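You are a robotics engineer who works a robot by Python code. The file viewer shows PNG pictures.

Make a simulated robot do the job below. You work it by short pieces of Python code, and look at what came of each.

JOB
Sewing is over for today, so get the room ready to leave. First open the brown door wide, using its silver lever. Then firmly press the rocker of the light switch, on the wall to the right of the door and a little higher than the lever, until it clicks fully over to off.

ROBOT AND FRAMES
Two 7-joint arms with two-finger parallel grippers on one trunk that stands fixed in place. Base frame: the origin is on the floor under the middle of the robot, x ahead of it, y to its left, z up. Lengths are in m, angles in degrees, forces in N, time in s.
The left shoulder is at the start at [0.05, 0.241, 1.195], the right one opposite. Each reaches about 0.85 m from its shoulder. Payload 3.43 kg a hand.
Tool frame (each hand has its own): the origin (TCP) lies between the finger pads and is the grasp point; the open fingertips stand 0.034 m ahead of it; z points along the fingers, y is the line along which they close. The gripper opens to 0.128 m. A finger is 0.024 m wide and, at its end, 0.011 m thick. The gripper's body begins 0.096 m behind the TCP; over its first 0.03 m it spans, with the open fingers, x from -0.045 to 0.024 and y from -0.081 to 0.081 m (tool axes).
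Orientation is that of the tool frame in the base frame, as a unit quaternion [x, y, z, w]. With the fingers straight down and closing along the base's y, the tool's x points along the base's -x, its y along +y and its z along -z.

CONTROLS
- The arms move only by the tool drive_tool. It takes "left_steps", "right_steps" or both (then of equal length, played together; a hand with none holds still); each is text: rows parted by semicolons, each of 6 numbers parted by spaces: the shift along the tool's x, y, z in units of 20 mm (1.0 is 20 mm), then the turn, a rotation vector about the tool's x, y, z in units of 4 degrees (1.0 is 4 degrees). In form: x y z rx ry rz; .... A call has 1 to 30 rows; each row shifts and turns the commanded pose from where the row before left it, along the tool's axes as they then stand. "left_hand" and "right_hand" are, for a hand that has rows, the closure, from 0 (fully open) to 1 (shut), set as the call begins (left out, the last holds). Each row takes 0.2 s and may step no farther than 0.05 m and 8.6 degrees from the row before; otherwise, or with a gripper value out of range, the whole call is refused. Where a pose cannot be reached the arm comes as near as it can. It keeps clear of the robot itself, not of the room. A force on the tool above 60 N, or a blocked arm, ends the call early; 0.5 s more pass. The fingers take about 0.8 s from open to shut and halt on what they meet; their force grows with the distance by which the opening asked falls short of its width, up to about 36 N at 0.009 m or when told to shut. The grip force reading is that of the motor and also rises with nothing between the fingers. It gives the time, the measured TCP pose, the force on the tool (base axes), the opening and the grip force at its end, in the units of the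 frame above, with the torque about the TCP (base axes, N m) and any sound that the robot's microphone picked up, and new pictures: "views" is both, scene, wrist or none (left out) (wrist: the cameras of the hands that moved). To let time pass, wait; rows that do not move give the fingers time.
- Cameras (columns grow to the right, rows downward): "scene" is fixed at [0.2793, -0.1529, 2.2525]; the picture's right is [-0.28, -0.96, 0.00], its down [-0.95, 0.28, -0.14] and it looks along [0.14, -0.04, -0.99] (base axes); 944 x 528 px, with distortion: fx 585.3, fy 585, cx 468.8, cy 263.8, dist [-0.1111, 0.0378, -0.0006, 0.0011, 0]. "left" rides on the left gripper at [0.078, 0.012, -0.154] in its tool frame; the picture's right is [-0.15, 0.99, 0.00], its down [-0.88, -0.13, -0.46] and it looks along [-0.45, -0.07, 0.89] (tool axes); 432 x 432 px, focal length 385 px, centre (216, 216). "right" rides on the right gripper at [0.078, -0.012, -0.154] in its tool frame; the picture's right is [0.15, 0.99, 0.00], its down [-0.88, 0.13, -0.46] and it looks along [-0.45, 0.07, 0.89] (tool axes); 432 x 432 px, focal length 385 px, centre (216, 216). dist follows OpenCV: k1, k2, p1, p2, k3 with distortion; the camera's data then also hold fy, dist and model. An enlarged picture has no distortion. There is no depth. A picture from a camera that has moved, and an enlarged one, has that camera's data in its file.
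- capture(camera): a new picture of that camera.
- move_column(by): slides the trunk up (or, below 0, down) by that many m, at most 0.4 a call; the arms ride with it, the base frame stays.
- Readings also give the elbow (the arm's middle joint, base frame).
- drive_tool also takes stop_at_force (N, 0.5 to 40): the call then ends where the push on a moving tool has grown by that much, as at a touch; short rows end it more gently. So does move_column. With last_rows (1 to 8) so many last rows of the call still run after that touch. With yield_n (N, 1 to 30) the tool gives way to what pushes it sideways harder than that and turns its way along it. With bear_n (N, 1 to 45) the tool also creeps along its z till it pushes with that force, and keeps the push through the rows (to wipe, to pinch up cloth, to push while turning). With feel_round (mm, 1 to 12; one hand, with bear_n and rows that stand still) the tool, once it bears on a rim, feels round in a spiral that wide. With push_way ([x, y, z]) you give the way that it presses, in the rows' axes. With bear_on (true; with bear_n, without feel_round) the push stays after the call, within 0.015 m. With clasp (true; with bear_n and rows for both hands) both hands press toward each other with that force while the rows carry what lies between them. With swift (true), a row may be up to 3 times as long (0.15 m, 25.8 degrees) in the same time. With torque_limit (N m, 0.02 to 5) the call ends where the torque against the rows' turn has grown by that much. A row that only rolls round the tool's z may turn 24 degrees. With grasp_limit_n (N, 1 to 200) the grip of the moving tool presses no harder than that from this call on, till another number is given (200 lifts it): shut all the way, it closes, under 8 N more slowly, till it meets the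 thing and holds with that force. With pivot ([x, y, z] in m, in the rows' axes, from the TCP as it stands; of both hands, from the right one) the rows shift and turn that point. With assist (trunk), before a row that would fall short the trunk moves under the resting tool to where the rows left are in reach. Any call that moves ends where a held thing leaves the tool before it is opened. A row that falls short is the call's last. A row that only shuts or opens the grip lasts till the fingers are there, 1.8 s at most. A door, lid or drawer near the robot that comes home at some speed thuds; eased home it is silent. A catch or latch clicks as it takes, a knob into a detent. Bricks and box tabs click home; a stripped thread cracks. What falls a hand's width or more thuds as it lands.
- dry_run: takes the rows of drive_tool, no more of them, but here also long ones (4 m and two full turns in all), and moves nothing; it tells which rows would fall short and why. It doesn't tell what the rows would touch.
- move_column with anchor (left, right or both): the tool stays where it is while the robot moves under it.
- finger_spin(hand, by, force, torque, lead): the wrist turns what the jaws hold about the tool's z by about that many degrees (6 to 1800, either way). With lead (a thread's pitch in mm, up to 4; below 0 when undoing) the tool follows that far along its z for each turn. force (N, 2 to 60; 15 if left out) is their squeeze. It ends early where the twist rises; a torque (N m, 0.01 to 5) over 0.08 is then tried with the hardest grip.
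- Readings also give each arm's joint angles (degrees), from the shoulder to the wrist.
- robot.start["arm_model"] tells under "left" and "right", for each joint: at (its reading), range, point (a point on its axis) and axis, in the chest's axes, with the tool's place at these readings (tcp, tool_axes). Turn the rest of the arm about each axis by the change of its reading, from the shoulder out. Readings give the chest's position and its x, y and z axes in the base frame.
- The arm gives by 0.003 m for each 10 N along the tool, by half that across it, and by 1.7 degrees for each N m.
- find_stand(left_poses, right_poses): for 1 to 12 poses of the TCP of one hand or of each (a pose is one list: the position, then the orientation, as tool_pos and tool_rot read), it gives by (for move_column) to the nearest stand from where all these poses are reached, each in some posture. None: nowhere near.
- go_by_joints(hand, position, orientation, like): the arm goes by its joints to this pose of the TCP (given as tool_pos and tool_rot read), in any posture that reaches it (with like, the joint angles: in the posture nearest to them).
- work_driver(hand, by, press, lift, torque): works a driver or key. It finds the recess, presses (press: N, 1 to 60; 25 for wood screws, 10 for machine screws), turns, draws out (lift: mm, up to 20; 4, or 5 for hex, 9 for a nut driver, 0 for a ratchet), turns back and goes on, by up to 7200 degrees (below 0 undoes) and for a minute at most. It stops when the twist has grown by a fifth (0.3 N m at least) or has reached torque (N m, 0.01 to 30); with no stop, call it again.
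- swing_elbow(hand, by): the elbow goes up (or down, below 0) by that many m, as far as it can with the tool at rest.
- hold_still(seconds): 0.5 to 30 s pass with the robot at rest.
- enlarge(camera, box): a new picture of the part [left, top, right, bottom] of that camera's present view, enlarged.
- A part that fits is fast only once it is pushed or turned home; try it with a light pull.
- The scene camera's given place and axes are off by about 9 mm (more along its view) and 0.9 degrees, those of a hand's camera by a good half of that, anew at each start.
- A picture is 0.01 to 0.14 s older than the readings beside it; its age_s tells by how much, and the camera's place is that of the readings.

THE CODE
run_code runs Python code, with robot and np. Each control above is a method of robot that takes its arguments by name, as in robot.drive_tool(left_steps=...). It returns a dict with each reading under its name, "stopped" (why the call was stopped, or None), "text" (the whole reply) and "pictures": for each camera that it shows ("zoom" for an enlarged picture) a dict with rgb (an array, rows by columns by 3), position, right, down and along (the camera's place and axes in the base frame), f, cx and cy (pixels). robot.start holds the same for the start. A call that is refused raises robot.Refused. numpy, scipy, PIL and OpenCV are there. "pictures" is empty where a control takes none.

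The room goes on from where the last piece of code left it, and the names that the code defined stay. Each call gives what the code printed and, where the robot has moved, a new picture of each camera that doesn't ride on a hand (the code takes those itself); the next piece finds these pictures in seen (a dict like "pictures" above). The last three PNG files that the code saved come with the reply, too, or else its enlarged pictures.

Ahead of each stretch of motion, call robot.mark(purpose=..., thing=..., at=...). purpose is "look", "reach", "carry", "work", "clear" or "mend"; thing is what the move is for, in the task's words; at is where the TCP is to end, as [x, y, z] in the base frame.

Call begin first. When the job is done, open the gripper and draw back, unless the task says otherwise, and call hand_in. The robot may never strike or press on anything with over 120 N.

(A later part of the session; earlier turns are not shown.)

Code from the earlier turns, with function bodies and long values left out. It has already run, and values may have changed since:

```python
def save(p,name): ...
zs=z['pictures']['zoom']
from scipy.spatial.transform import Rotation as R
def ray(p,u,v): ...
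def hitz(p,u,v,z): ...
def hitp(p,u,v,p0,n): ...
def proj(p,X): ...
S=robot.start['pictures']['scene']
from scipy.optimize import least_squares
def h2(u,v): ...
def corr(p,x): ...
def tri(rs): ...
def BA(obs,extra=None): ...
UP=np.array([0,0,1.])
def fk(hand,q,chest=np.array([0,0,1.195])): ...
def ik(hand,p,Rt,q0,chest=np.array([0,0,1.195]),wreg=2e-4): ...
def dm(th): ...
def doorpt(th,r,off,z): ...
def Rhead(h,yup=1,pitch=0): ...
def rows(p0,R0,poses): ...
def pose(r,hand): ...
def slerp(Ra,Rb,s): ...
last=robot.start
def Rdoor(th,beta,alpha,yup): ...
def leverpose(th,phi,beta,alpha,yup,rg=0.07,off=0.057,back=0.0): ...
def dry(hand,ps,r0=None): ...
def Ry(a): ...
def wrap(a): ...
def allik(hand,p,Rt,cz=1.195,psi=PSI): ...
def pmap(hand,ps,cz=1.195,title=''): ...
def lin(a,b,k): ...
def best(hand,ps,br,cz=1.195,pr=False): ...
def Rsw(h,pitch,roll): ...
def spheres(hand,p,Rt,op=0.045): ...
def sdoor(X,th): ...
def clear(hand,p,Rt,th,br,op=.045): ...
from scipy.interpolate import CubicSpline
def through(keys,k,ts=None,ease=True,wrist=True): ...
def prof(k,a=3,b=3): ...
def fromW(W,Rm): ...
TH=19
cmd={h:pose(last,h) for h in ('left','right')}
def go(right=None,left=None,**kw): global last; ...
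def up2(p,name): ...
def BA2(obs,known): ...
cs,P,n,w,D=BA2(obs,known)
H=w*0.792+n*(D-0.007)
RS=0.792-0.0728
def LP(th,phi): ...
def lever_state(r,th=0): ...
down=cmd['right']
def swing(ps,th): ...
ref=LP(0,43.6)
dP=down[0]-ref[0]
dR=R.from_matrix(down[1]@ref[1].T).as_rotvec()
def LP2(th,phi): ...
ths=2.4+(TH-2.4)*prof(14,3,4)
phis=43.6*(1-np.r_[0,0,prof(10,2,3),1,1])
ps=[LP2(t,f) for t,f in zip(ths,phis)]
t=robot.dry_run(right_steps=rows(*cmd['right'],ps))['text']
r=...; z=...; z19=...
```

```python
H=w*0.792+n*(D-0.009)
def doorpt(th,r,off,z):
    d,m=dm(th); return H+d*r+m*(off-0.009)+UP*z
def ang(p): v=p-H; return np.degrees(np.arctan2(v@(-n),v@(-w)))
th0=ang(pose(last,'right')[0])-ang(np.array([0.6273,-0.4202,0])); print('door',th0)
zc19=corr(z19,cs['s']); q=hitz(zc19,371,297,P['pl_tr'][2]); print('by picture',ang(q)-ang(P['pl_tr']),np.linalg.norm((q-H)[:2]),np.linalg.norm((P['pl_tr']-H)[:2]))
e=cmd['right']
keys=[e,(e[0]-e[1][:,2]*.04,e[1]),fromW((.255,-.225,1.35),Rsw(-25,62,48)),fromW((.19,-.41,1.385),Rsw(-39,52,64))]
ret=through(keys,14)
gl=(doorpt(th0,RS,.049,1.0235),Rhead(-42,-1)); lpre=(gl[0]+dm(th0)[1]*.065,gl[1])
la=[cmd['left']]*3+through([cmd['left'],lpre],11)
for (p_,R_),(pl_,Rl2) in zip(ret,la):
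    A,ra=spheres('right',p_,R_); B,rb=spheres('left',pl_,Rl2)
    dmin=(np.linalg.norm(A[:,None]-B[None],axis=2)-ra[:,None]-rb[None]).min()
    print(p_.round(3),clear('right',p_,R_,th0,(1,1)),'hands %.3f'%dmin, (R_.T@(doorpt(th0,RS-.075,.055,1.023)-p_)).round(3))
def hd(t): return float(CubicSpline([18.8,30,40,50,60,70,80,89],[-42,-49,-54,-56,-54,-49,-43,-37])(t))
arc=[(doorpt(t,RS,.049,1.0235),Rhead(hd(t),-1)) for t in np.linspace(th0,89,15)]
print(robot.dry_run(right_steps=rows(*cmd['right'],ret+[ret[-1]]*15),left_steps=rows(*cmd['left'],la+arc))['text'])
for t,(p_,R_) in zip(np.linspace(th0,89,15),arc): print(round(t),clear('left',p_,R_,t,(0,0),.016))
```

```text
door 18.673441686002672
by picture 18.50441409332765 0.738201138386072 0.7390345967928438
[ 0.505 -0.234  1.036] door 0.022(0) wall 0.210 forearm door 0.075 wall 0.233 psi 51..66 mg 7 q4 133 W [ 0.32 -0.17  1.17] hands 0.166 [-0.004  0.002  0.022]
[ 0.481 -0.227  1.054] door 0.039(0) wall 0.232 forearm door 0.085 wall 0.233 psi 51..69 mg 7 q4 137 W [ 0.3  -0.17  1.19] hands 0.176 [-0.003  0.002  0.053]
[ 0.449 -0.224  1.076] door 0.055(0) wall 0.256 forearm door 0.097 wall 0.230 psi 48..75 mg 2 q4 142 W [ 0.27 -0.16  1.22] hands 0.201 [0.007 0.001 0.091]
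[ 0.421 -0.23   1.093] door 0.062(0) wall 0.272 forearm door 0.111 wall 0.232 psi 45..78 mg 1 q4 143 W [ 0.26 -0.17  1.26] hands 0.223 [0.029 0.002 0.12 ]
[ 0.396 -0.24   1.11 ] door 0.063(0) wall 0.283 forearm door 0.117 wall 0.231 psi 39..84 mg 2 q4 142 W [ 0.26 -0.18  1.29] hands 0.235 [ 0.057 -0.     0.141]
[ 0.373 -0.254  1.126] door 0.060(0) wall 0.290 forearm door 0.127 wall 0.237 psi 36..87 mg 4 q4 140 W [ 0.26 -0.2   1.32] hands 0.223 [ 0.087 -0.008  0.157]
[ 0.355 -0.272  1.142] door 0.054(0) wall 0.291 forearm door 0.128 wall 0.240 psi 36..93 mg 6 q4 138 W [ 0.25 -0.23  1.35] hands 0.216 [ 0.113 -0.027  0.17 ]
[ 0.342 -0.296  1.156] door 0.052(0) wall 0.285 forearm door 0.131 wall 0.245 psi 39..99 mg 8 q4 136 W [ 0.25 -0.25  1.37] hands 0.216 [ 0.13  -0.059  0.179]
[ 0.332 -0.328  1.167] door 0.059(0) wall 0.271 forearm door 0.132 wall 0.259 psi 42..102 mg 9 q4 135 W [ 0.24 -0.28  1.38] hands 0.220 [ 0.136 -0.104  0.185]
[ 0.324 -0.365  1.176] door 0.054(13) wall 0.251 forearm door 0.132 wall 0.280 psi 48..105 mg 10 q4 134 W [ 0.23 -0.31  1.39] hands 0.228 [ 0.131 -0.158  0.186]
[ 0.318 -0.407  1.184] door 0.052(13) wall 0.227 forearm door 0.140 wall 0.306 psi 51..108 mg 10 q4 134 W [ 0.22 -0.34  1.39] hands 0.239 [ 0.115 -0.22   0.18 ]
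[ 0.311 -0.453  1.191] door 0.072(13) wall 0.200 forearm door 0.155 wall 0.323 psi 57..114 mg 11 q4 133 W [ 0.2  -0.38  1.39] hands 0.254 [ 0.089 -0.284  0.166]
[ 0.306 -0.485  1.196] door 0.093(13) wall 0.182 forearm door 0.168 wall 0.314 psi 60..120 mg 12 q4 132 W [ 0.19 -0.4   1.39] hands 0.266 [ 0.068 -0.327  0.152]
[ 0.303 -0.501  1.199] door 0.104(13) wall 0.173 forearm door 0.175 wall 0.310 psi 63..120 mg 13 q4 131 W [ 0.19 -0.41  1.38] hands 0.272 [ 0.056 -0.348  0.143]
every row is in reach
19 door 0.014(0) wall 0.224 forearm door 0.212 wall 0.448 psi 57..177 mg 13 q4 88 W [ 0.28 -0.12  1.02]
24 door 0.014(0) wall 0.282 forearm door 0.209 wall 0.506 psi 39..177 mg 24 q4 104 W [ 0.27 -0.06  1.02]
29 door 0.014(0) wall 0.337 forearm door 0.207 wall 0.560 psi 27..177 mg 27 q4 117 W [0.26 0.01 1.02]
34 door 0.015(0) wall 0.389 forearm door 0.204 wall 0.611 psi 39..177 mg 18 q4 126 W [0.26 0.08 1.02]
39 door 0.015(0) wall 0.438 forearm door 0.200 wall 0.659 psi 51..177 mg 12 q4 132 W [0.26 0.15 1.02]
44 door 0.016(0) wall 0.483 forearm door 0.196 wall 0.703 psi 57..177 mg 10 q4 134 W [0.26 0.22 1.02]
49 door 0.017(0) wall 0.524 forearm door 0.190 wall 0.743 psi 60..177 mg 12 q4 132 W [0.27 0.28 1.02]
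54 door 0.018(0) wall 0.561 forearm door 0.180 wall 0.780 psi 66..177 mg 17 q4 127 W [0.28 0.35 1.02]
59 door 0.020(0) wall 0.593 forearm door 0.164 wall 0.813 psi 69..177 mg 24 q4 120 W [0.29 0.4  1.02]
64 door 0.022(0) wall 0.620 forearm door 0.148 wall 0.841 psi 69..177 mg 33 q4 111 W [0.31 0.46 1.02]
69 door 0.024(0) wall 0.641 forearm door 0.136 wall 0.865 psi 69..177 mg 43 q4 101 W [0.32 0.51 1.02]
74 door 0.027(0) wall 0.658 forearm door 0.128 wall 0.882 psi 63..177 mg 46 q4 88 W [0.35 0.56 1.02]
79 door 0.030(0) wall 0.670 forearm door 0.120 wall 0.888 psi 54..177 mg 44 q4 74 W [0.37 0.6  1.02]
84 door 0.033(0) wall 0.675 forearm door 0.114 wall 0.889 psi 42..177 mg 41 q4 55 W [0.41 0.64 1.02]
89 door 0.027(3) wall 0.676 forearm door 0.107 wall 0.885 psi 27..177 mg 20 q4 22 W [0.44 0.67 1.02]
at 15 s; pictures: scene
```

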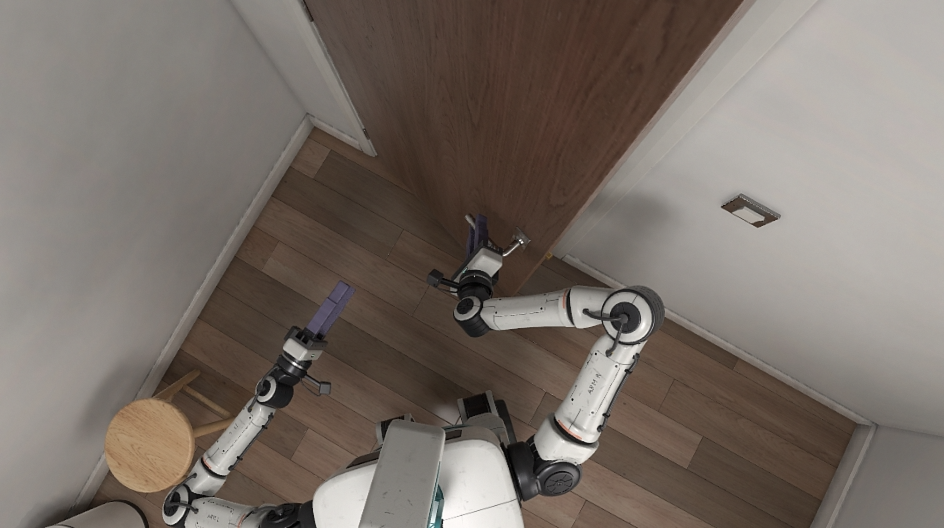

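```python
robot.mark(purpose='clear',thing='silver lever of the brown door',at=[float(v) for v in ret[-1][0]])
r=go(right=[cmd['right']],right_hand=0.68)
if r['right_gripper_width']>0.035:
    robot.mark(purpose='reach',thing='silver lever of the brown door (left hand takes over)',at=[float(v) for v in gl[0]])
    r=go(right=ret,left=la,views='wrist'); r4=r['pictures']['right']; l3=r['pictures']['left']; up2(r4,'r.png'); up2(l3,'l.png')
    z=robot.enlarge(camera='scene',box=[430,190,590,300]); z19b=z['pictures']['zoom']; save(z19b,'z1.png')
```

```text
t: 17.1
left_tool_pos: [0.4591, 0.0799, 1.0358]
left_tool_rot: [-0.243, 0.665, -0.663, 0.243]
left_force: [-0.3, -0.4, -0.2]
left_mean force: [0.22, 0.13, -0.07]
left_wrist_torque: [-0.01, 0.03, 0.0]
left_gripper_width: 0.0518
left_gripper_force: 0.1
left_joint angles: [19.2, 57.8, -44.8, 128.1, -7.2, -5.9, 150.1]
left_elbow: [0.1195, 0.4963, 1.0343]
right_tool_pos: [0.5193, -0.2403, 1.0259]
right_tool_rot: [0.832, 0.322, 0.347, 0.29]
right_force: [-0.5, 0.3, -0.9]
right_mean force: [0.44, 0.25, 0.1]
right_wrist_torque: [-0.01, -0.01, 0.01]
right_gripper_width: 0.0406
right_gripper_force: 0.2
right_joint angles: [-55.3, 141.8, 44.5, 129.2, -136.8, 75.5, 59.6]
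right_elbow: [0.2665, -0.4226, 1.3252]
right joints allow a turn about the tool's z of: [120.0, -240.0]
trunk travel left (down, up): [-0.366, 0.035]
chest position: [0.0, -0.0009, 1.1951]
chest axes: [[1.0, 0.0, 0.0], [0.0, 1.0, 0.0], [0.0, 0.0, 1.0]]
left err [-0.0009 -0.0001  0.0008] [0.15 0.06 0.2 ]
right err [ 0.0015 -0.002  -0.0009] [-0.72  1.66  0.4 ]
t: 21.4
left_tool_pos: [0.4262, -0.225, 1.0219]
left_tool_rot: [0.287, -0.645, 0.646, -0.289]
left_force: [-0.4, 0.3, 0.0]
left_wrist_torque: [0.03, 0.0, 0.01]
left_gripper_width: 0.0518
left_gripper_force: 0.1
left_joint angles: [20.6, -4.3, -66.2, 104.1, -36.3, -39.6, 137.8]
left_elbow: [0.168, 0.1996, 0.911]
right_tool_pos: [0.3061, -0.5023, 1.2029]
right_tool_rot: [0.942, -0.106, 0.268, 0.173]
right_force: [-0.6, 0.0, 0.0]
right_wrist_torque: [-0.04, -0.01, -0.01]
right_gripper_width: 0.0406
right_gripper_force: 0.1
right_joint angles: [67.4, 112.5, -27.0, 129.3, -88.8, 97.9, 32.4]
right_elbow: [-0.0457, -0.528, 1.2579]
left joints allow a turn about the tool's z of: [240.0, -10.0]
right joints allow a turn about the tool's z of: [140.0, -200.0]
trunk travel left (down, up): [-0.366, 0.035]
chest position: [-0.0001, -0.0009, 1.1955]
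chest axes: [[1.0, 0.0, 0.0001], [0.0, 1.0, -0.0001], [-0.0001, 0.0001, 1.0]]
left err [-0.0013 -0.0011 -0.0016] [-0.01 -0.18  0.09]
right err [ 0.0032 -0.0009  0.0039] [0.31 0.79 0.07]
at 21 s; pictures: scene, r.png, l.png, z1.png
```

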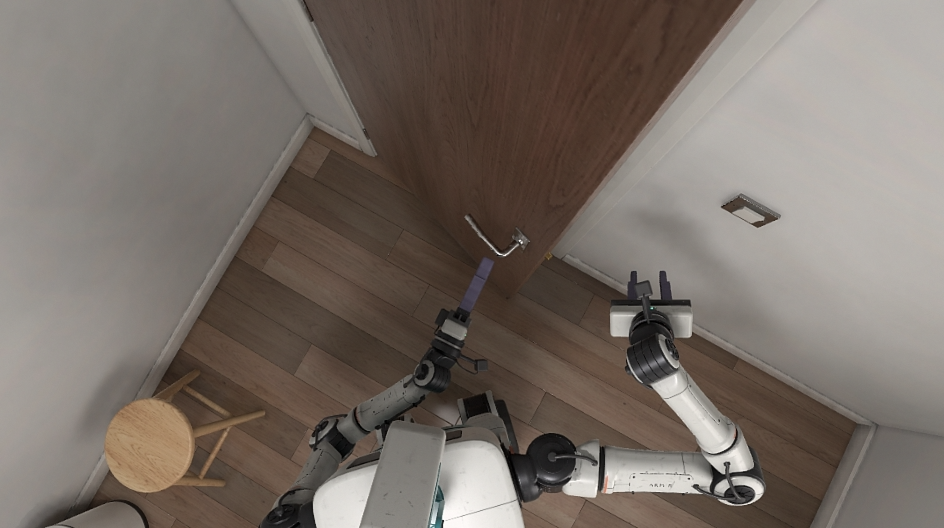

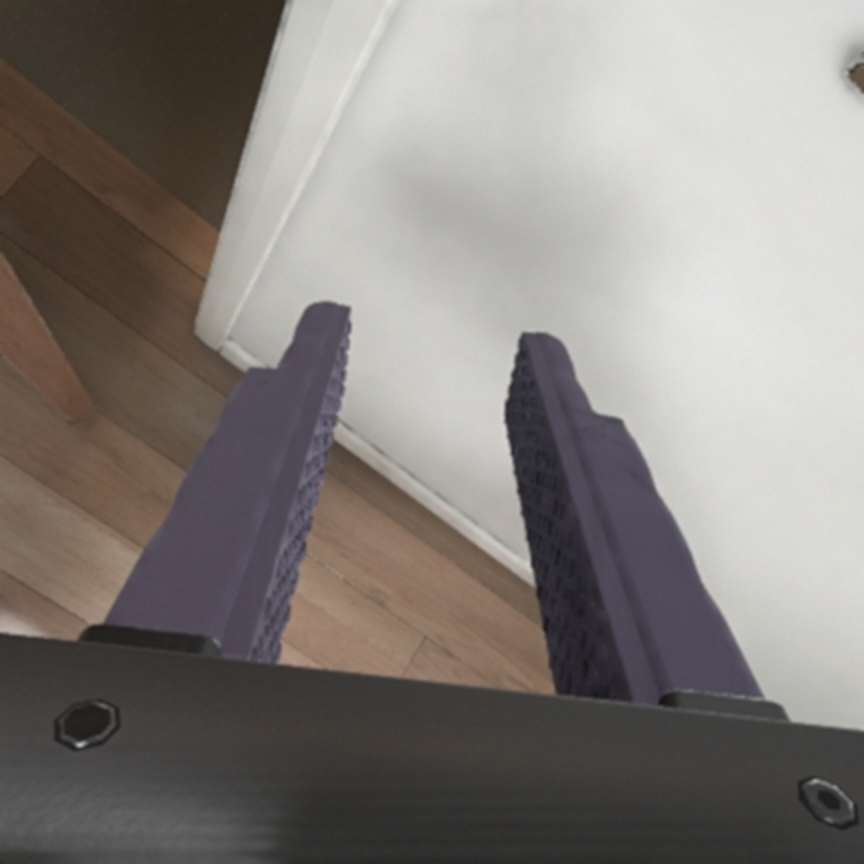

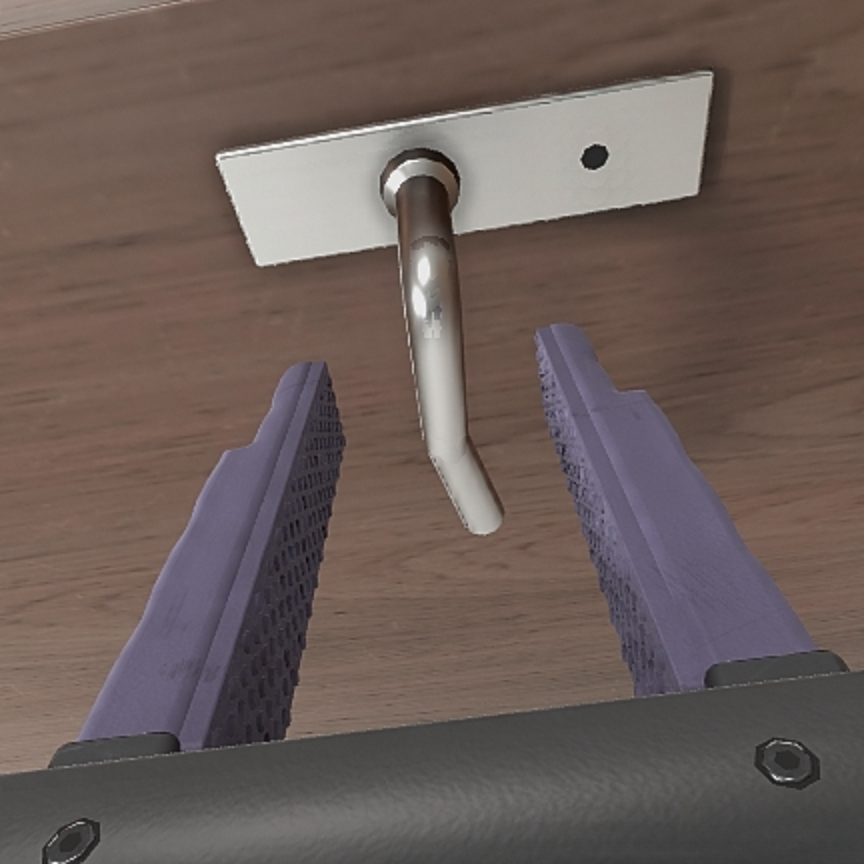

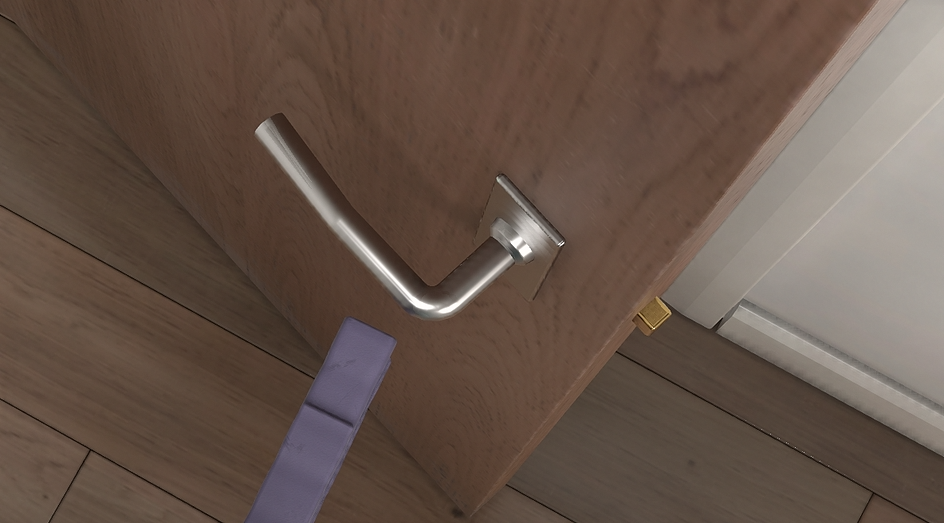

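```python
lc=corr(l3,cs['l']); sc=corr(z19b,cs['s']); d,m=dm(th0)
def dc(X,th=th0):
    d,m=dm(th); return np.array([(X-H)@d,(X-H)@m+.009,X[2]])
for k,a,b in (('rose',(421,193),(505,248)),('elbow',(430,285),(432,303)),('tr',(216,158),(562,246)),('tl',(257,266),(497,177)),('br',(713,72),(533,300)),('kink',(446,447),(340,217)),('tip',(485,518),(270,126))):
    X=tri([ray(lc,*h2(*a)),ray(sc,*b)]); print(k,X,dc(X),proj(lc,X)*2+.5-a)
pl,Rl_=pose(last,'left'); print('fingertip in scene',proj(sc,pl+Rl_@np.array([0,-.031,.034])))
gl=(doorpt(th0,RS-.002,.049,1.0245),Rhead(-42,-1))
NA=28; tharc=th0+(88-th0)*prof(NA,4,6)
arc=[(doorpt(t,RS-.002,.049,1.0245),Rhead(hd(t),-1)) for t in tharc]
print(robot.dry_run(left_steps=rows(*cmd['left'],[gl]+arc))['text'])
```

```text
rose [ 0.4733 -0.3146  1.021 ] [0.7184 0.0125 1.021 ] [0.3683 2.0988]
elbow [ 0.458  -0.2756  1.0213] [0.7148 0.0542 1.0213] [0.4792 2.7597]
tr [ 0.4589 -0.33    1.0804] [0.738  0.005  1.0804] [-0.5353 -1.9446]
tl [ 0.4955 -0.312   1.0806] [0.6973 0.0049 1.0806] [0.0356 0.1554]
br [ 0.4593 -0.3308  0.9319] [0.7381 0.0041 0.9319] [-0.1246 -2.3595]
kink [ 0.5075 -0.2441  1.0253] [0.6565 0.0605 1.0253] [-0.6984 -4.0538]
tip [ 0.5586 -0.2263  1.0165] [0.6028 0.0538 1.0165] [-0.2474 -1.4187]
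fingertip in scene [381.2157 322.9713]
every row is in reach
at 21 s; pictures: scene
```

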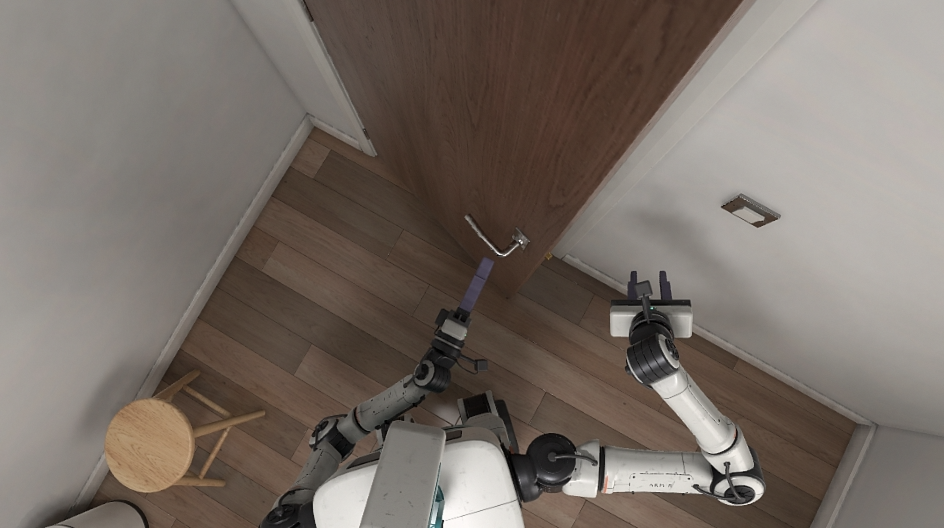

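```python
def LG(t,h=None,r=.718,off=.051,z=1.023): return (doorpt(t,r,off,z),Rhead(hd(t) if h is None else h,-1))
gl=LG(th0,-42); a=cmd['left']
ps=[(a[0]+(gl[0]-a[0])*s,slerp(a[1],gl[1],s)) for s in (.2,.5,.78,.94,1)]
robot.mark(purpose='reach',thing='silver lever of the brown door',at=[float(v) for v in gl[0]])
r=go(left=ps)
if r['stopped'] is None and np.linalg.norm(r['left_force'])<4:
    r=go(left=[gl],left_hand=1.0,grasp_limit_n=15,views='wrist'); l4=r['pictures']['left']; up2(l4,'l.png')
    print(dc(pose(r,'left')[0]))
    z=robot.enlarge(camera='scene',box=[430,190,590,300]); save(z['pictures']['zoom'],'z1.png')
```

```text
t: 22.8
left_tool_pos: [0.4572, -0.2808, 1.0217]
left_tool_rot: [-0.287, 0.646, -0.646, 0.289]
left_force: [0.3, -0.4, 0.4]
left_wrist_torque: [-0.05, 0.02, -0.01]
left_gripper_width: 0.0518
left_gripper_force: 0.0
left_joint angles: [27.7, -13.1, -67.2, 88.7, -39.3, -37.5, 145.2]
left_elbow: [0.1933, 0.1516, 0.9362]
right_tool_pos: [0.3064, -0.5019, 1.2028]
right_tool_rot: [0.942, -0.105, 0.268, 0.173]
right_force: [0.0, 0.5, 0.0]
right_wrist_torque: [-0.03, 0.02, -0.02]
right_gripper_width: 0.0406
right_gripper_force: 0.0
right_joint angles: [67.3, 112.3, -26.8, 129.3, -88.9, 98.0, 32.5]
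right_elbow: [-0.0482, -0.5313, 1.253]
left joints allow a turn about the tool's z of: [190.0, 0.0]
trunk travel left (down, up): [-0.366, 0.035]
chest position: [0.0, -0.0009, 1.195]
chest axes: [[1.0, 0.0, 0.0], [0.0, 1.0, 0.0], [0.0, 0.0, 1.0]]
left err [ 0.0007 -0.0009 -0.0013] [ 0.07 -0.15  0.06]
right err [ 0.0035 -0.0005  0.0038] [0.28 0.81 0.18]
t: 25.6
left_tool_pos: [0.4572, -0.2802, 1.0206]
left_tool_rot: [-0.286, 0.648, -0.643, 0.291]
left_force: [-0.8, 0.0, 0.3]
left_mean force: [-0.29, 0.02, 0.01]
left_wrist_torque: [0.07, -0.05, -0.01]
left_gripper_width: 0.0166
left_gripper_force: 13.4
left_joint angles: [27.8, -13.1, -67.3, 88.7, -39.0, -37.8, 144.8]
left_elbow: [0.196, 0.1541, 0.9342]
right_tool_pos: [0.3066, -0.5021, 1.2027]
right_tool_rot: [0.942, -0.105, 0.268, 0.173]
right_force: [-0.2, 0.4, 0.8]
right_mean force: [-0.05, -0.09, -0.02]
right_wrist_torque: [-0.01, 0.0, -0.02]
right_gripper_width: 0.0406
right_gripper_force: 0.0
right_joint angles: [67.3, 112.3, -26.7, 129.3, -88.8, 98.0, 32.5]
right_elbow: [-0.0482, -0.5313, 1.253]
left joints allow a turn about the tool's z of: [190.0, 0.0]
trunk travel left (down, up): [-0.366, 0.035]
chest position: [0.0002, -0.0011, 1.195]
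chest axes: [[1.0, 0.0, -0.0002], [0.0, 1.0, 0.0002], [0.0002, -0.0002, 1.0]]
left err [ 0.0007 -0.0003 -0.0024] [ 0.53 -0.21  0.16]
right err [ 0.0037 -0.0007  0.0037] [0.28 0.81 0.18]
[0.7175 0.0504 1.0206]
at 26 s; pictures: scene, l.png, z1.png
```

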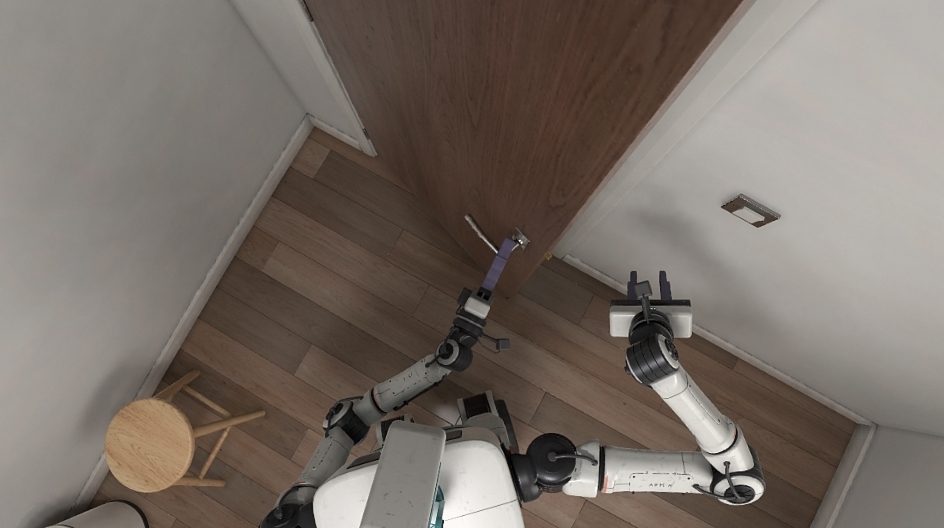

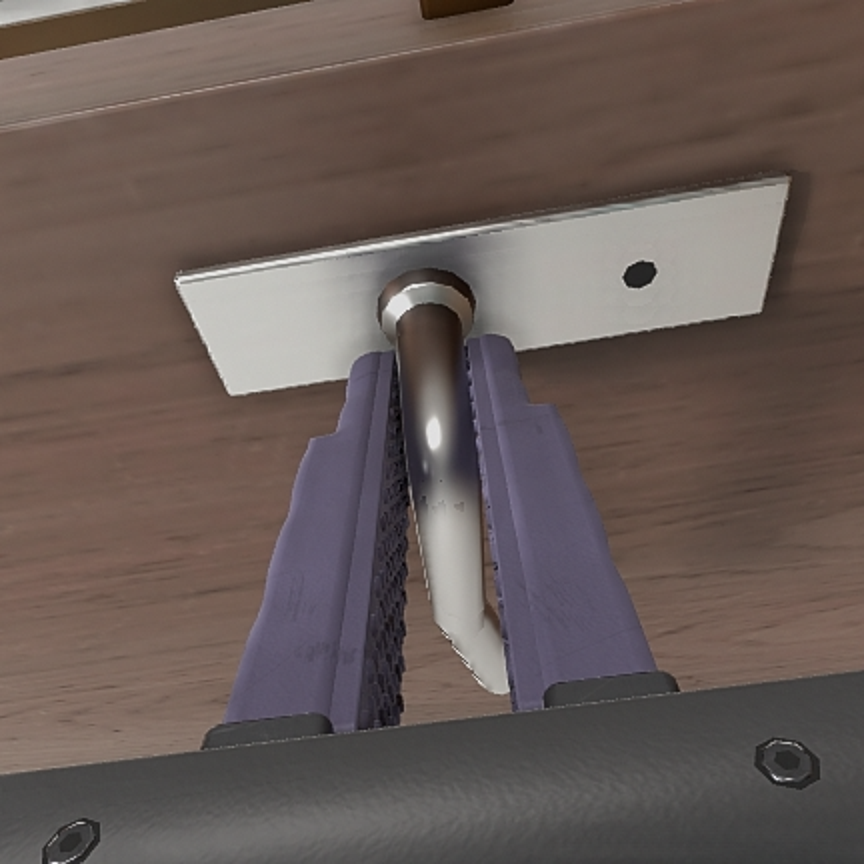

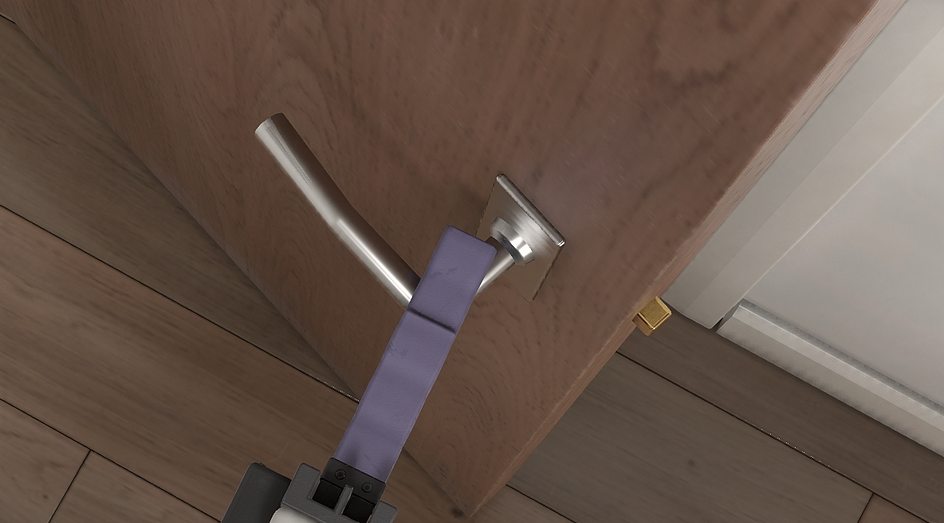

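```python
tharc=th0+(60-th0)*prof(20,4,4)
arc=[LG(t) for t in tharc]
t=robot.dry_run(left_steps=rows(*cmd['left'],arc+[LG(t) for t in (65,70,75,80,84,88)]))['text']; print(t)
if t.startswith('every'):
    robot.mark(purpose='work',thing='brown door, by its silver lever',at=[float(v) for v in LG(88)[0]])
    r=go(left=arc,views='wrist'); l5=r['pictures']['left']; up2(l5,'l.png')
    print(dc(pose(r,'left')[0],60),[np.array(r['left_force'])@v for v in dm(60)])
    u,v=proj(S,pose(r,'left')[0]); z=robot.enlarge(camera='scene',box=[int(u-80),int(v-50),int(u+80),int(v+70)]); z60=z['pictures']['zoom']; save(z60,'z1.png')
```

```text
every row is in reach
t: 30.0
left_tool_pos: [0.4364, 0.2268, 1.0201]
left_tool_rot: [-0.219, 0.675, -0.669, 0.219]
left_force: [6.7, -0.8, -3.5]
left_wrist_torque: [0.14, -0.02, -0.09]
left_gripper_width: 0.0166
left_gripper_force: 13.6
left_joint angles: [-22.6, 74.4, -3.0, 118.0, 2.9, 29.0, 147.5]
left_elbow: [0.0383, 0.5393, 1.1086]
right_tool_pos: [0.3078, -0.5016, 1.2013]
right_tool_rot: [0.942, -0.105, 0.267, 0.173]
right_force: [-0.2, 0.8, 0.2]
right_wrist_torque: [0.0, 0.0, 0.0]
right_gripper_width: 0.0406
right_gripper_force: 0.0
right_joint angles: [67.4, 112.4, -26.9, 129.4, -88.9, 97.9, 32.6]
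right_elbow: [-0.0482, -0.5313, 1.253]
left joints allow a turn about the tool's z of: [360.0, -40.0]
trunk travel left (down, up): [-0.366, 0.035]
chest position: [0.0012, -0.0012, 1.1961]
chest axes: [[1.0, 0.0, -0.0016], [0.0, 1.0, -0.0001], [0.0016, 0.0001, 1.0]]
left err [ 0.0001 -0.0005 -0.0029] [0.46 0.15 0.1 ]
right err [ 0.0049 -0.0002  0.0023] [0.29 0.91 0.16]
[0.7178 0.0505 1.0201] [-6.678161896703438, 0.9654810621748853]
at 30 s; pictures: scene, l.png, z1.png
```

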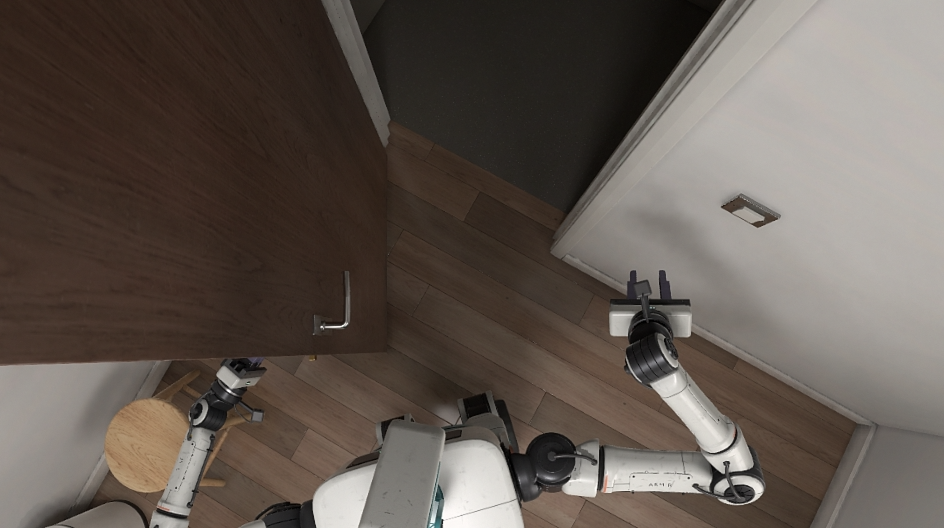

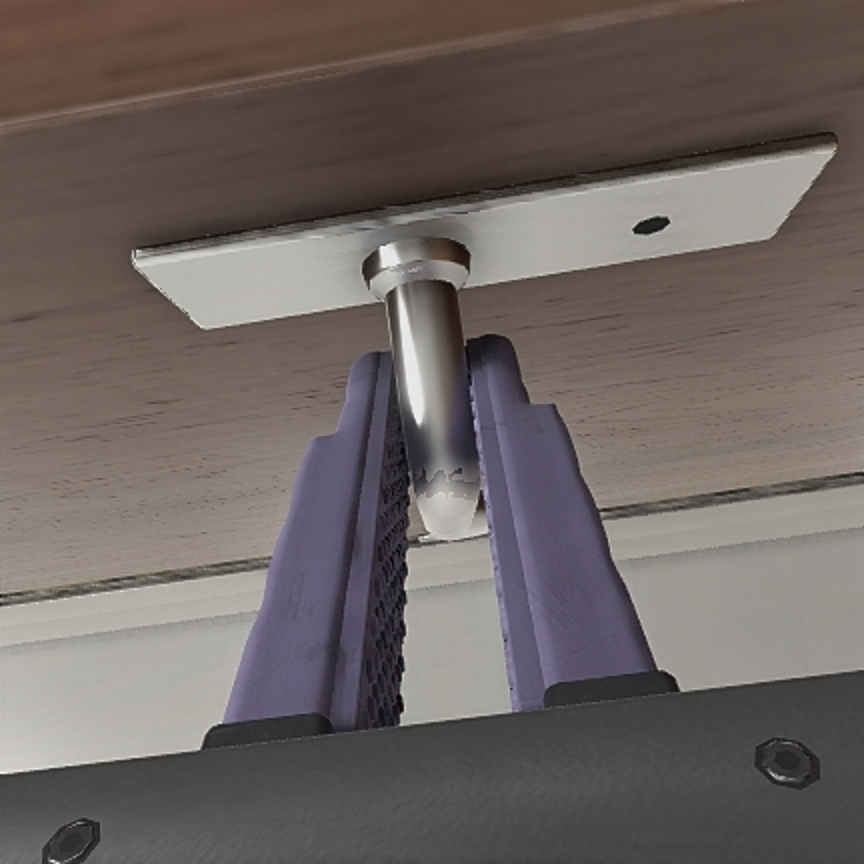

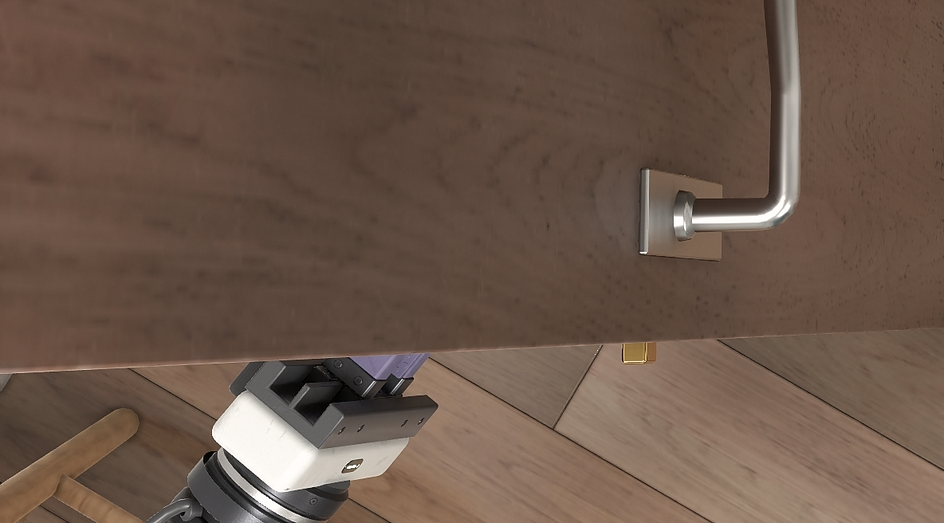

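```python
def doorfit(pic,uv,th):
    lc=corr(pic,cs['l']); M=[(.738,.0045,1.0805),(.6975,.0045,1.0805),(.738,.0045,.932),(.6975,.0045,.932)]
    f=lambda x: np.concatenate([proj(lc,doorpt(x[0],a+x[1],b,c+x[2]))-h2(*q) for (a,b,c),q in zip(M,uv) if q is not None])
    s=least_squares(f,[th,0,0]); print('fit',s.x,np.abs(s.fun).max()); return s.x
x=doorfit(l4,[(177,281),(231,396),(791,180),(763,313)],19); print(dc(np.array([0.4572,-0.2802,1.0206]),x[0]))
x=doorfit(l5,[(134,264),(204,330),(837,144),(774,239)],60); print(dc(pose(last,'left')[0],x[0]))
for uv in ((196,372),(264,413),(224,484)):
    q=hitz(corr(S,cs['s']),*uv,0); print('stool foot',q,np.linalg.norm(q-H))
for zz in (.45,.6,.7):
    q=hitz(corr(S,cs['s']),150,445,zz); print('seat',q,np.linalg.norm((q-H)[:2]))
for t in (70,80,86,88,90):
    for h in (-42,-38,-34): print(t,h,'beta',45+t+h,clear('left',*LG(t,h),t,(0,0),.016))
```

```text
fit [18.7106  0.0003 -0.0008] 0.7320056697284372
[0.7176 0.0499 1.0206]
fit [60.1875 -0.003  -0.0012] 1.7036547843360665
[0.7179 0.0481 1.0201]
stool foot [ 0.4794  0.9058 -0.    ] 1.1083444786262415
stool foot [0.2566 0.6781 0.    ] 1.096608753531068
stool foot [0.0352 0.8974 0.    ] 1.4066783949710906
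seat [0.2582 0.8926 0.45  ] 1.2395937787059363
seat [0.2603 0.8058 0.6   ] 1.1771731310225177
seat [0.2616 0.748  0.7   ] 1.13733801600339
70 -42 beta 73 door 0.030(0) wall 0.645 forearm door 0.132 wall 0.869 psi 69..177 mg 40 q4 104 W [0.31 0.5  1.02]
70 -38 beta 77 door 0.031(0) wall 0.645 forearm door 0.131 wall 0.867 psi 72..177 mg 36 q4 108 W [0.3  0.49 1.02]
70 -34 beta 81 door 0.033(0) wall 0.645 forearm door 0.128 wall 0.865 psi 72..177 mg 33 q4 111 W [0.29 0.47 1.02]
80 -42 beta 83 door 0.033(0) wall 0.670 forearm door 0.117 wall 0.888 psi 51..177 mg 44 q4 71 W [0.38 0.61 1.02]
80 -38 beta 87 door 0.035(0) wall 0.671 forearm door 0.117 wall 0.888 psi 54..177 mg 48 q4 76 W [0.37 0.59 1.02]
80 -34 beta 91 door 0.035(3) wall 0.671 forearm door 0.115 wall 0.887 psi 57..177 mg 52 q4 81 W [0.36 0.58 1.02]
86 -42 beta 89 door 0.036(0) wall 0.675 forearm door 0.111 wall 0.887 psi 33..177 mg 34 q4 36 W [0.43 0.66 1.02]
86 -38 beta 93 door 0.033(3) wall 0.675 forearm door 0.111 wall 0.888 psi 39..177 mg 42 q4 47 W [0.42 0.65 1.02]
86 -34 beta 97 door 0.029(3) wall 0.676 forearm door 0.108 wall 0.887 psi 42..177 mg 47 q4 55 W [0.41 0.64 1.02]
88 -42 beta 91 out
88 -38 beta 95 door 0.031(3) wall 0.675 forearm door 0.108 wall 0.886 psi 30..177 mg 27 q4 29 W [0.44 0.67 1.02]
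88 -34 beta 99 door 0.027(3) wall 0.675 forearm door 0.106 wall 0.886 psi 36..177 mg 40 q4 42 W [0.43 0.65 1.02]
90 -42 beta 93 out
90 -38 beta 97 out
90 -34 beta 101 door 0.025(3) wall 0.674 forearm door 0.103 wall 0.883 psi 27..177 mg 17 q4 19 W [0.45 0.67 1.02]
at 30 s; pictures: none, as the robot has not moved
```

```python
u=prof(16,3,6); tharc=60+28*u
hd2=CubicSpline([60,70,80,88],[-54,-48.5,-41.5,-35])
arc=[LG(t,float(hd2(t)),r=np.interp(t,[60,66,88],[.718,.716,.7145]),z=np.interp(t,[60,66],[1.023,1.0224])) for t in tharc]
t=robot.dry_run(left_steps=rows(*cmd['left'],arc))['text']; print(t)
if t.startswith('every'):
    robot.mark(purpose='work',thing='brown door, by its silver lever',at=[float(v) for v in arc[-1][0]])
    r=go(left=arc,views='wrist'); l6=r['pictures']['left']; up2(l6,'l.png')
    print(dc(pose(r,'left')[0],88),[np.array(r['left_force'])@v for v in dm(88)])
    u,v=proj(S,pose(r,'left')[0]); z=robot.enlarge(camera='scene',box=[int(u-90),int(v-50),int(u+150),int(v+110)]); z88=z['pictures']['zoom']; save(z88,'z1.png')
```

```text
every row is in reach
t: 33.5
left_tool_pos: [0.6228, 0.5178, 1.0205]
left_tool_rot: [-0.323, 0.63, -0.627, 0.326]
left_force: [1.4, -1.5, -4.2]
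left_wrist_torque: [0.04, -0.13, -0.18]
left_gripper_width: 0.0163
left_gripper_force: 13.3
left_joint angles: [42.0, 57.8, -32.2, 39.6, -21.5, 64.1, 169.5]
left_elbow: [0.1802, 0.4989, 1.0746]
right_tool_pos: [0.3068, -0.5013, 1.2037]
right_tool_rot: [0.941, -0.106, 0.271, 0.175]
right_force: [-1.2, 0.2, 0.2]
right_wrist_torque: [0.02, 0.01, -0.01]
right_gripper_width: 0.0406
right_gripper_force: 0.1
right_joint angles: [67.7, 112.7, -27.3, 129.6, -89.0, 97.4, 32.5]
right_elbow: [-0.0444, -0.5315, 1.2544]
left joints allow a turn about the tool's z of: [350.0, 0.0]
trunk travel left (down, up): [-0.366, 0.035]
chest position: [0.0011, 0.0014, 1.1949]
chest axes: [[1.0, 0.0, -0.0012], [0.0, 1.0, -0.0008], [0.0012, 0.0008, 1.0]]
left err [-0.0025 -0.001  -0.0019] [ 0.33 -0.1  -0.38]
right err [0.0039 0.0001 0.0047] [0.03 0.46 0.06]
[0.7156 0.0486 1.0205] [-2.046980375595932, -0.14096574734713851]
at 34 s; pictures: scene, l.png, z1.png
```

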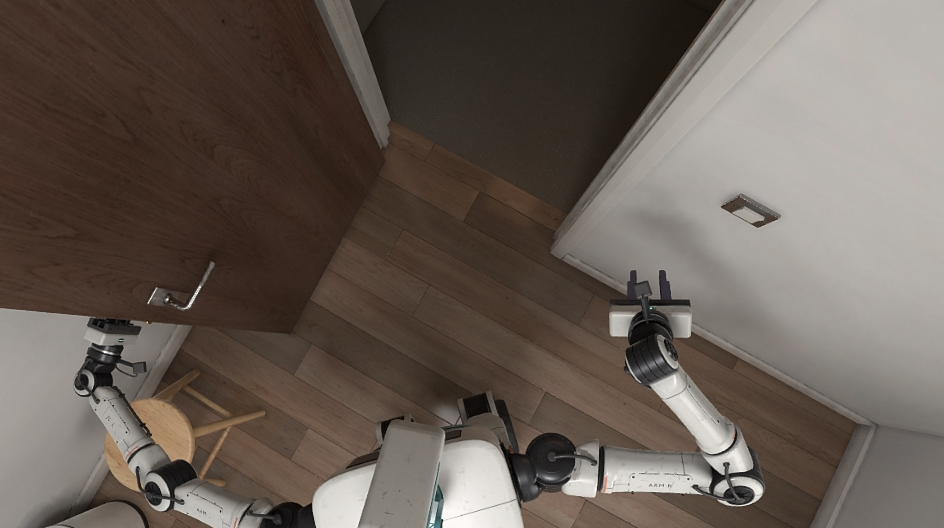

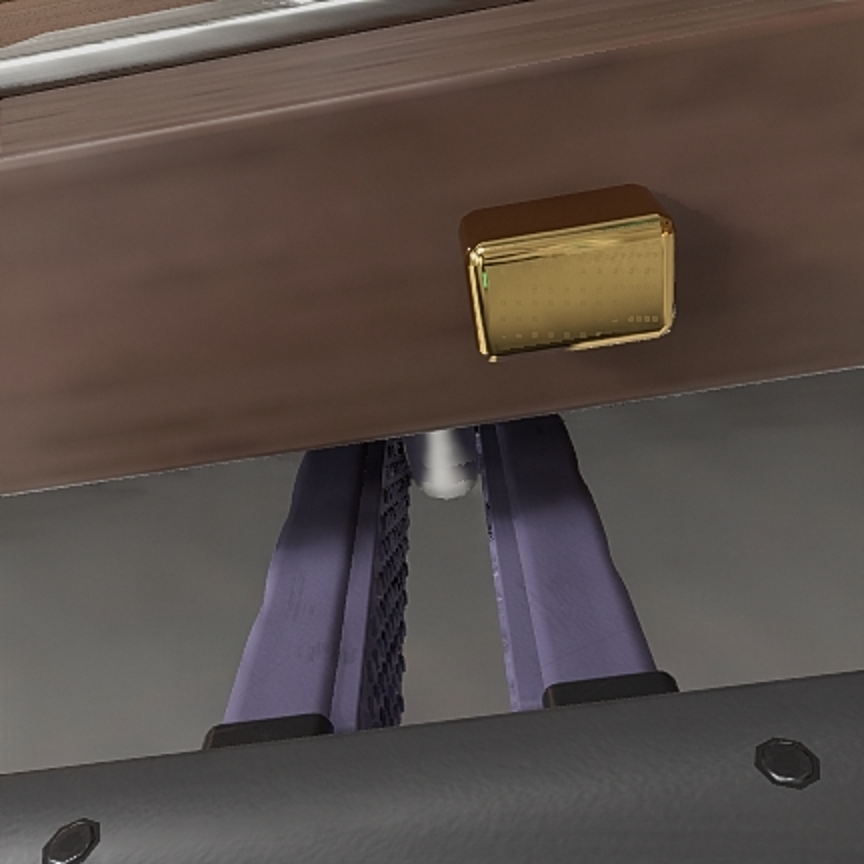

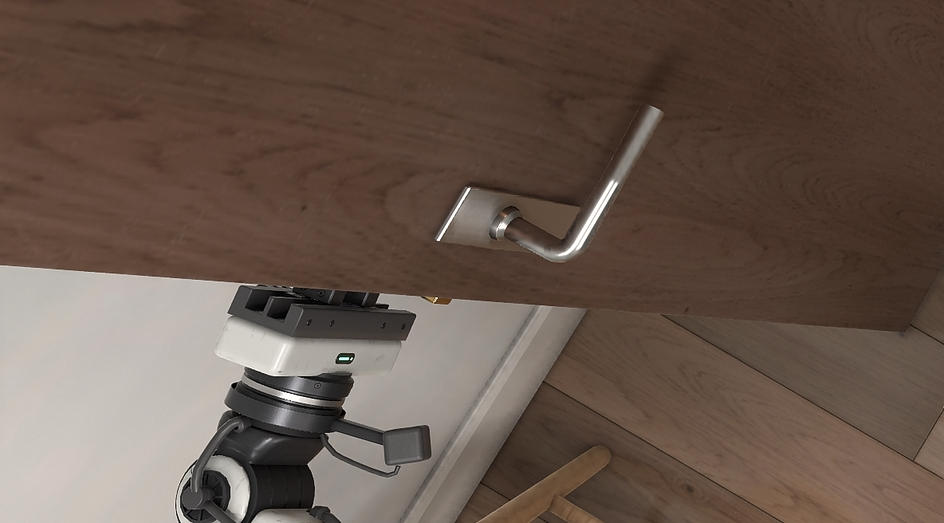

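```python
sc=corr(z88,cs['s']); q=hitz(sc,905,331,.008); print('outer corner',q,dc(q,88),'angle',ang(q)+np.degrees(np.arcsin(.049/np.linalg.norm((q-H)[:2]))))
ss=corr(zs,cs['s']); rc=corr(r4,cs['r'])
def wc(X): return np.array([X@w,D-X@n,X[2]])
print('bl tri',wc(tri([ray(ss,272,247),ray(rc,*h2(850,72))])))
for nm,(u,v,off) in dict(tl=(408,155,0),tr=(677,295,0),tlf=(399,177,.009),trf=(667,318,.009),bl=(272,247,0.009),br=(519,378,0.009),scr_l=(363,236,.009),scr_r=(556,337,.009),rk_tl=(431,240,.009),rk_tr=(568,311,.009),rk_tlf=(420,258,.016),rk_trf=(558,330,.016),rk_bl=(345,282,.012),rk_br=(475,350,.012)).items():
    print(nm,wc(hitp(ss,u,v,n*(D-off),n)))
SW=w*(-0.253)+n*(D-0.016)+UP*1.205
Rs=Rsw(-45,18,90)
tipc=np.array([.008,0,.034])
spre=(SW-Rs@tipc-n*.055,Rs)
ra=through([cmd['right'],spre],10)
a=cmd['left']
lout=through([a,(a[0]-a[1][:,2]*.11+UP*.002,Rhead(-32,-1)),(doorpt(88,.94,.0,1.04),Rhead(-18,-1))],10)
for p_,R_ in lout: print(dc(p_,88).round(3),clear('left',p_,R_,88,(0,1),.128))
for p_,R_ in ra: print(wc(p_).round(3),clear('right',p_,R_,88,(1,1),.02))
print(robot.dry_run(right_steps=rows(*cmd['right'],ra+[(spre[0]+n*.065,Rs)]),left_steps=rows(*cmd['left'],lout+[lout[-1]]))['text'])
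```

```text
outer corner [0.5236 0.5017 0.008 ] [ 0.7771 -0.0309  0.008 ] angle 88.67298821074213
bl tri [-0.2081  0.0106  1.155 ]
tl [-0.2093  0.      1.2312]
tr [-0.2938  0.      1.2314]
tlf [-0.2087  0.009   1.2351]
trf [-0.293   0.009   1.2346]
bl [-0.2084  0.009   1.1517]
br [-0.2926  0.009   1.1508]
scr_l [-0.2205  0.009   1.1891]
scr_r [-0.2836  0.009   1.1892]
rk_tl [-0.2328  0.009   1.2083]
rk_tr [-0.2766  0.009   1.2087]
rk_tlf [-0.232   0.016   1.2095]
rk_trf [-0.2761  0.016   1.2096]
rk_bl [-0.2302  0.012   1.1608]
rk_br [-0.2737  0.012   1.161 ]
[0.725 0.05  1.022] door 0.026(3) wall 0.683 forearm door 0.115 wall 0.903 psi 36..114 mg 23 q4 40 W [0.42 0.66 1.02]
[0.747 0.047 1.022] door 0.027(3) wall 0.704 forearm door 0.136 wall 0.924 psi 36..114 mg 24 q4 42 W [0.4  0.67 1.02]
[0.779 0.043 1.023] door 0.028(2) wall 0.736 forearm door 0.167 wall 0.955 psi 39..111 mg 24 q4 44 W [0.38 0.69 1.02]
[0.809 0.038 1.024] door 0.027(0) wall 0.766 forearm door 0.196 wall 0.984 psi 39..111 mg 24 q4 47 W [0.35 0.7  1.02]
[0.837 0.033 1.025] door 0.031(0) wall 0.794 forearm door 0.213 wall 0.938 psi 45..177 mg 25 q4 51 W [0.32 0.71 1.03]
[0.864 0.026 1.028] door 0.047(0) wall 0.821 forearm door 0.236 wall 0.948 psi 51..177 mg 26 q4 56 W [0.29 0.71 1.03]
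[0.889 0.018 1.032] door 0.068(0) wall 0.846 forearm door 0.258 wall 0.956 psi 60..177 mg 22 q4 62 W [0.26 0.71 1.03]
[0.914 0.009 1.036] door 0.092(0) wall 0.872 forearm door 0.281 wall 0.963 psi 3..177 mg 15 q4 68 W [0.23 0.71 1.04]
[0.931 0.003 1.039] door 0.109(0) wall 0.889 forearm door 0.295 wall 0.967 psi 3..177 mg 12 q4 71 W [0.21 0.71 1.04]
[ 0.94 -0.    1.04] door 0.117(0) wall 0.898 forearm door 0.303 wall 0.969 psi 3..177 mg 14 q4 73 W [0.2  0.71 1.04]
[-0.143  0.224  1.198] door 0.800(13) wall 0.172 forearm door 0.834 wall 0.308 psi 63..123 mg 13 q4 131 W [ 0.19 -0.41  1.38]
[-0.15   0.212  1.197] door 0.811(13) wall 0.159 forearm door 0.842 wall 0.304 psi 63..126 mg 13 q4 131 W [ 0.19 -0.42  1.37]
[-0.161  0.193  1.197] door 0.828(8) wall 0.141 forearm door 0.855 wall 0.299 psi 63..135 mg 12 q4 132 W [ 0.18 -0.44  1.36]
[-0.173  0.176  1.197] door 0.839(8) wall 0.123 forearm door 0.867 wall 0.293 psi 63..141 mg 12 q4 132 W [ 0.18 -0.45  1.35]
[-0.187  0.159  1.199] door 0.850(8) wall 0.107 forearm door 0.880 wall 0.288 psi 63..144 mg 12 q4 132 W [ 0.17 -0.46  1.33]
[-0.202  0.144  1.2  ] door 0.863(8) wall 0.091 forearm door 0.892 wall 0.282 psi 63..147 mg 13 q4 131 W [ 0.17 -0.47  1.32]
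[-0.218  0.13   1.203] door 0.876(8) wall 0.077 forearm door 0.904 wall 0.276 psi 63..150 mg 13 q4 131 W [ 0.16 -0.49  1.31]
[-0.235  0.117  1.205] door 0.890(8) wall 0.065 forearm door 0.917 wall 0.271 psi 60..153 mg 14 q4 130 W [ 0.16 -0.5   1.29]
[-0.247  0.109  1.207] door 0.900(8) wall 0.057 forearm door 0.925 wall 0.267 psi 60..153 mg 15 q4 129 W [ 0.15 -0.51  1.29]
[-0.253  0.106  1.208] door 0.905(8) wall 0.054 forearm door 0.929 wall 0.265 psi 57..153 mg 15 q4 129 W [ 0.15 -0.51  1.28]
every row is in reach
at 34 s; pictures: scene
```

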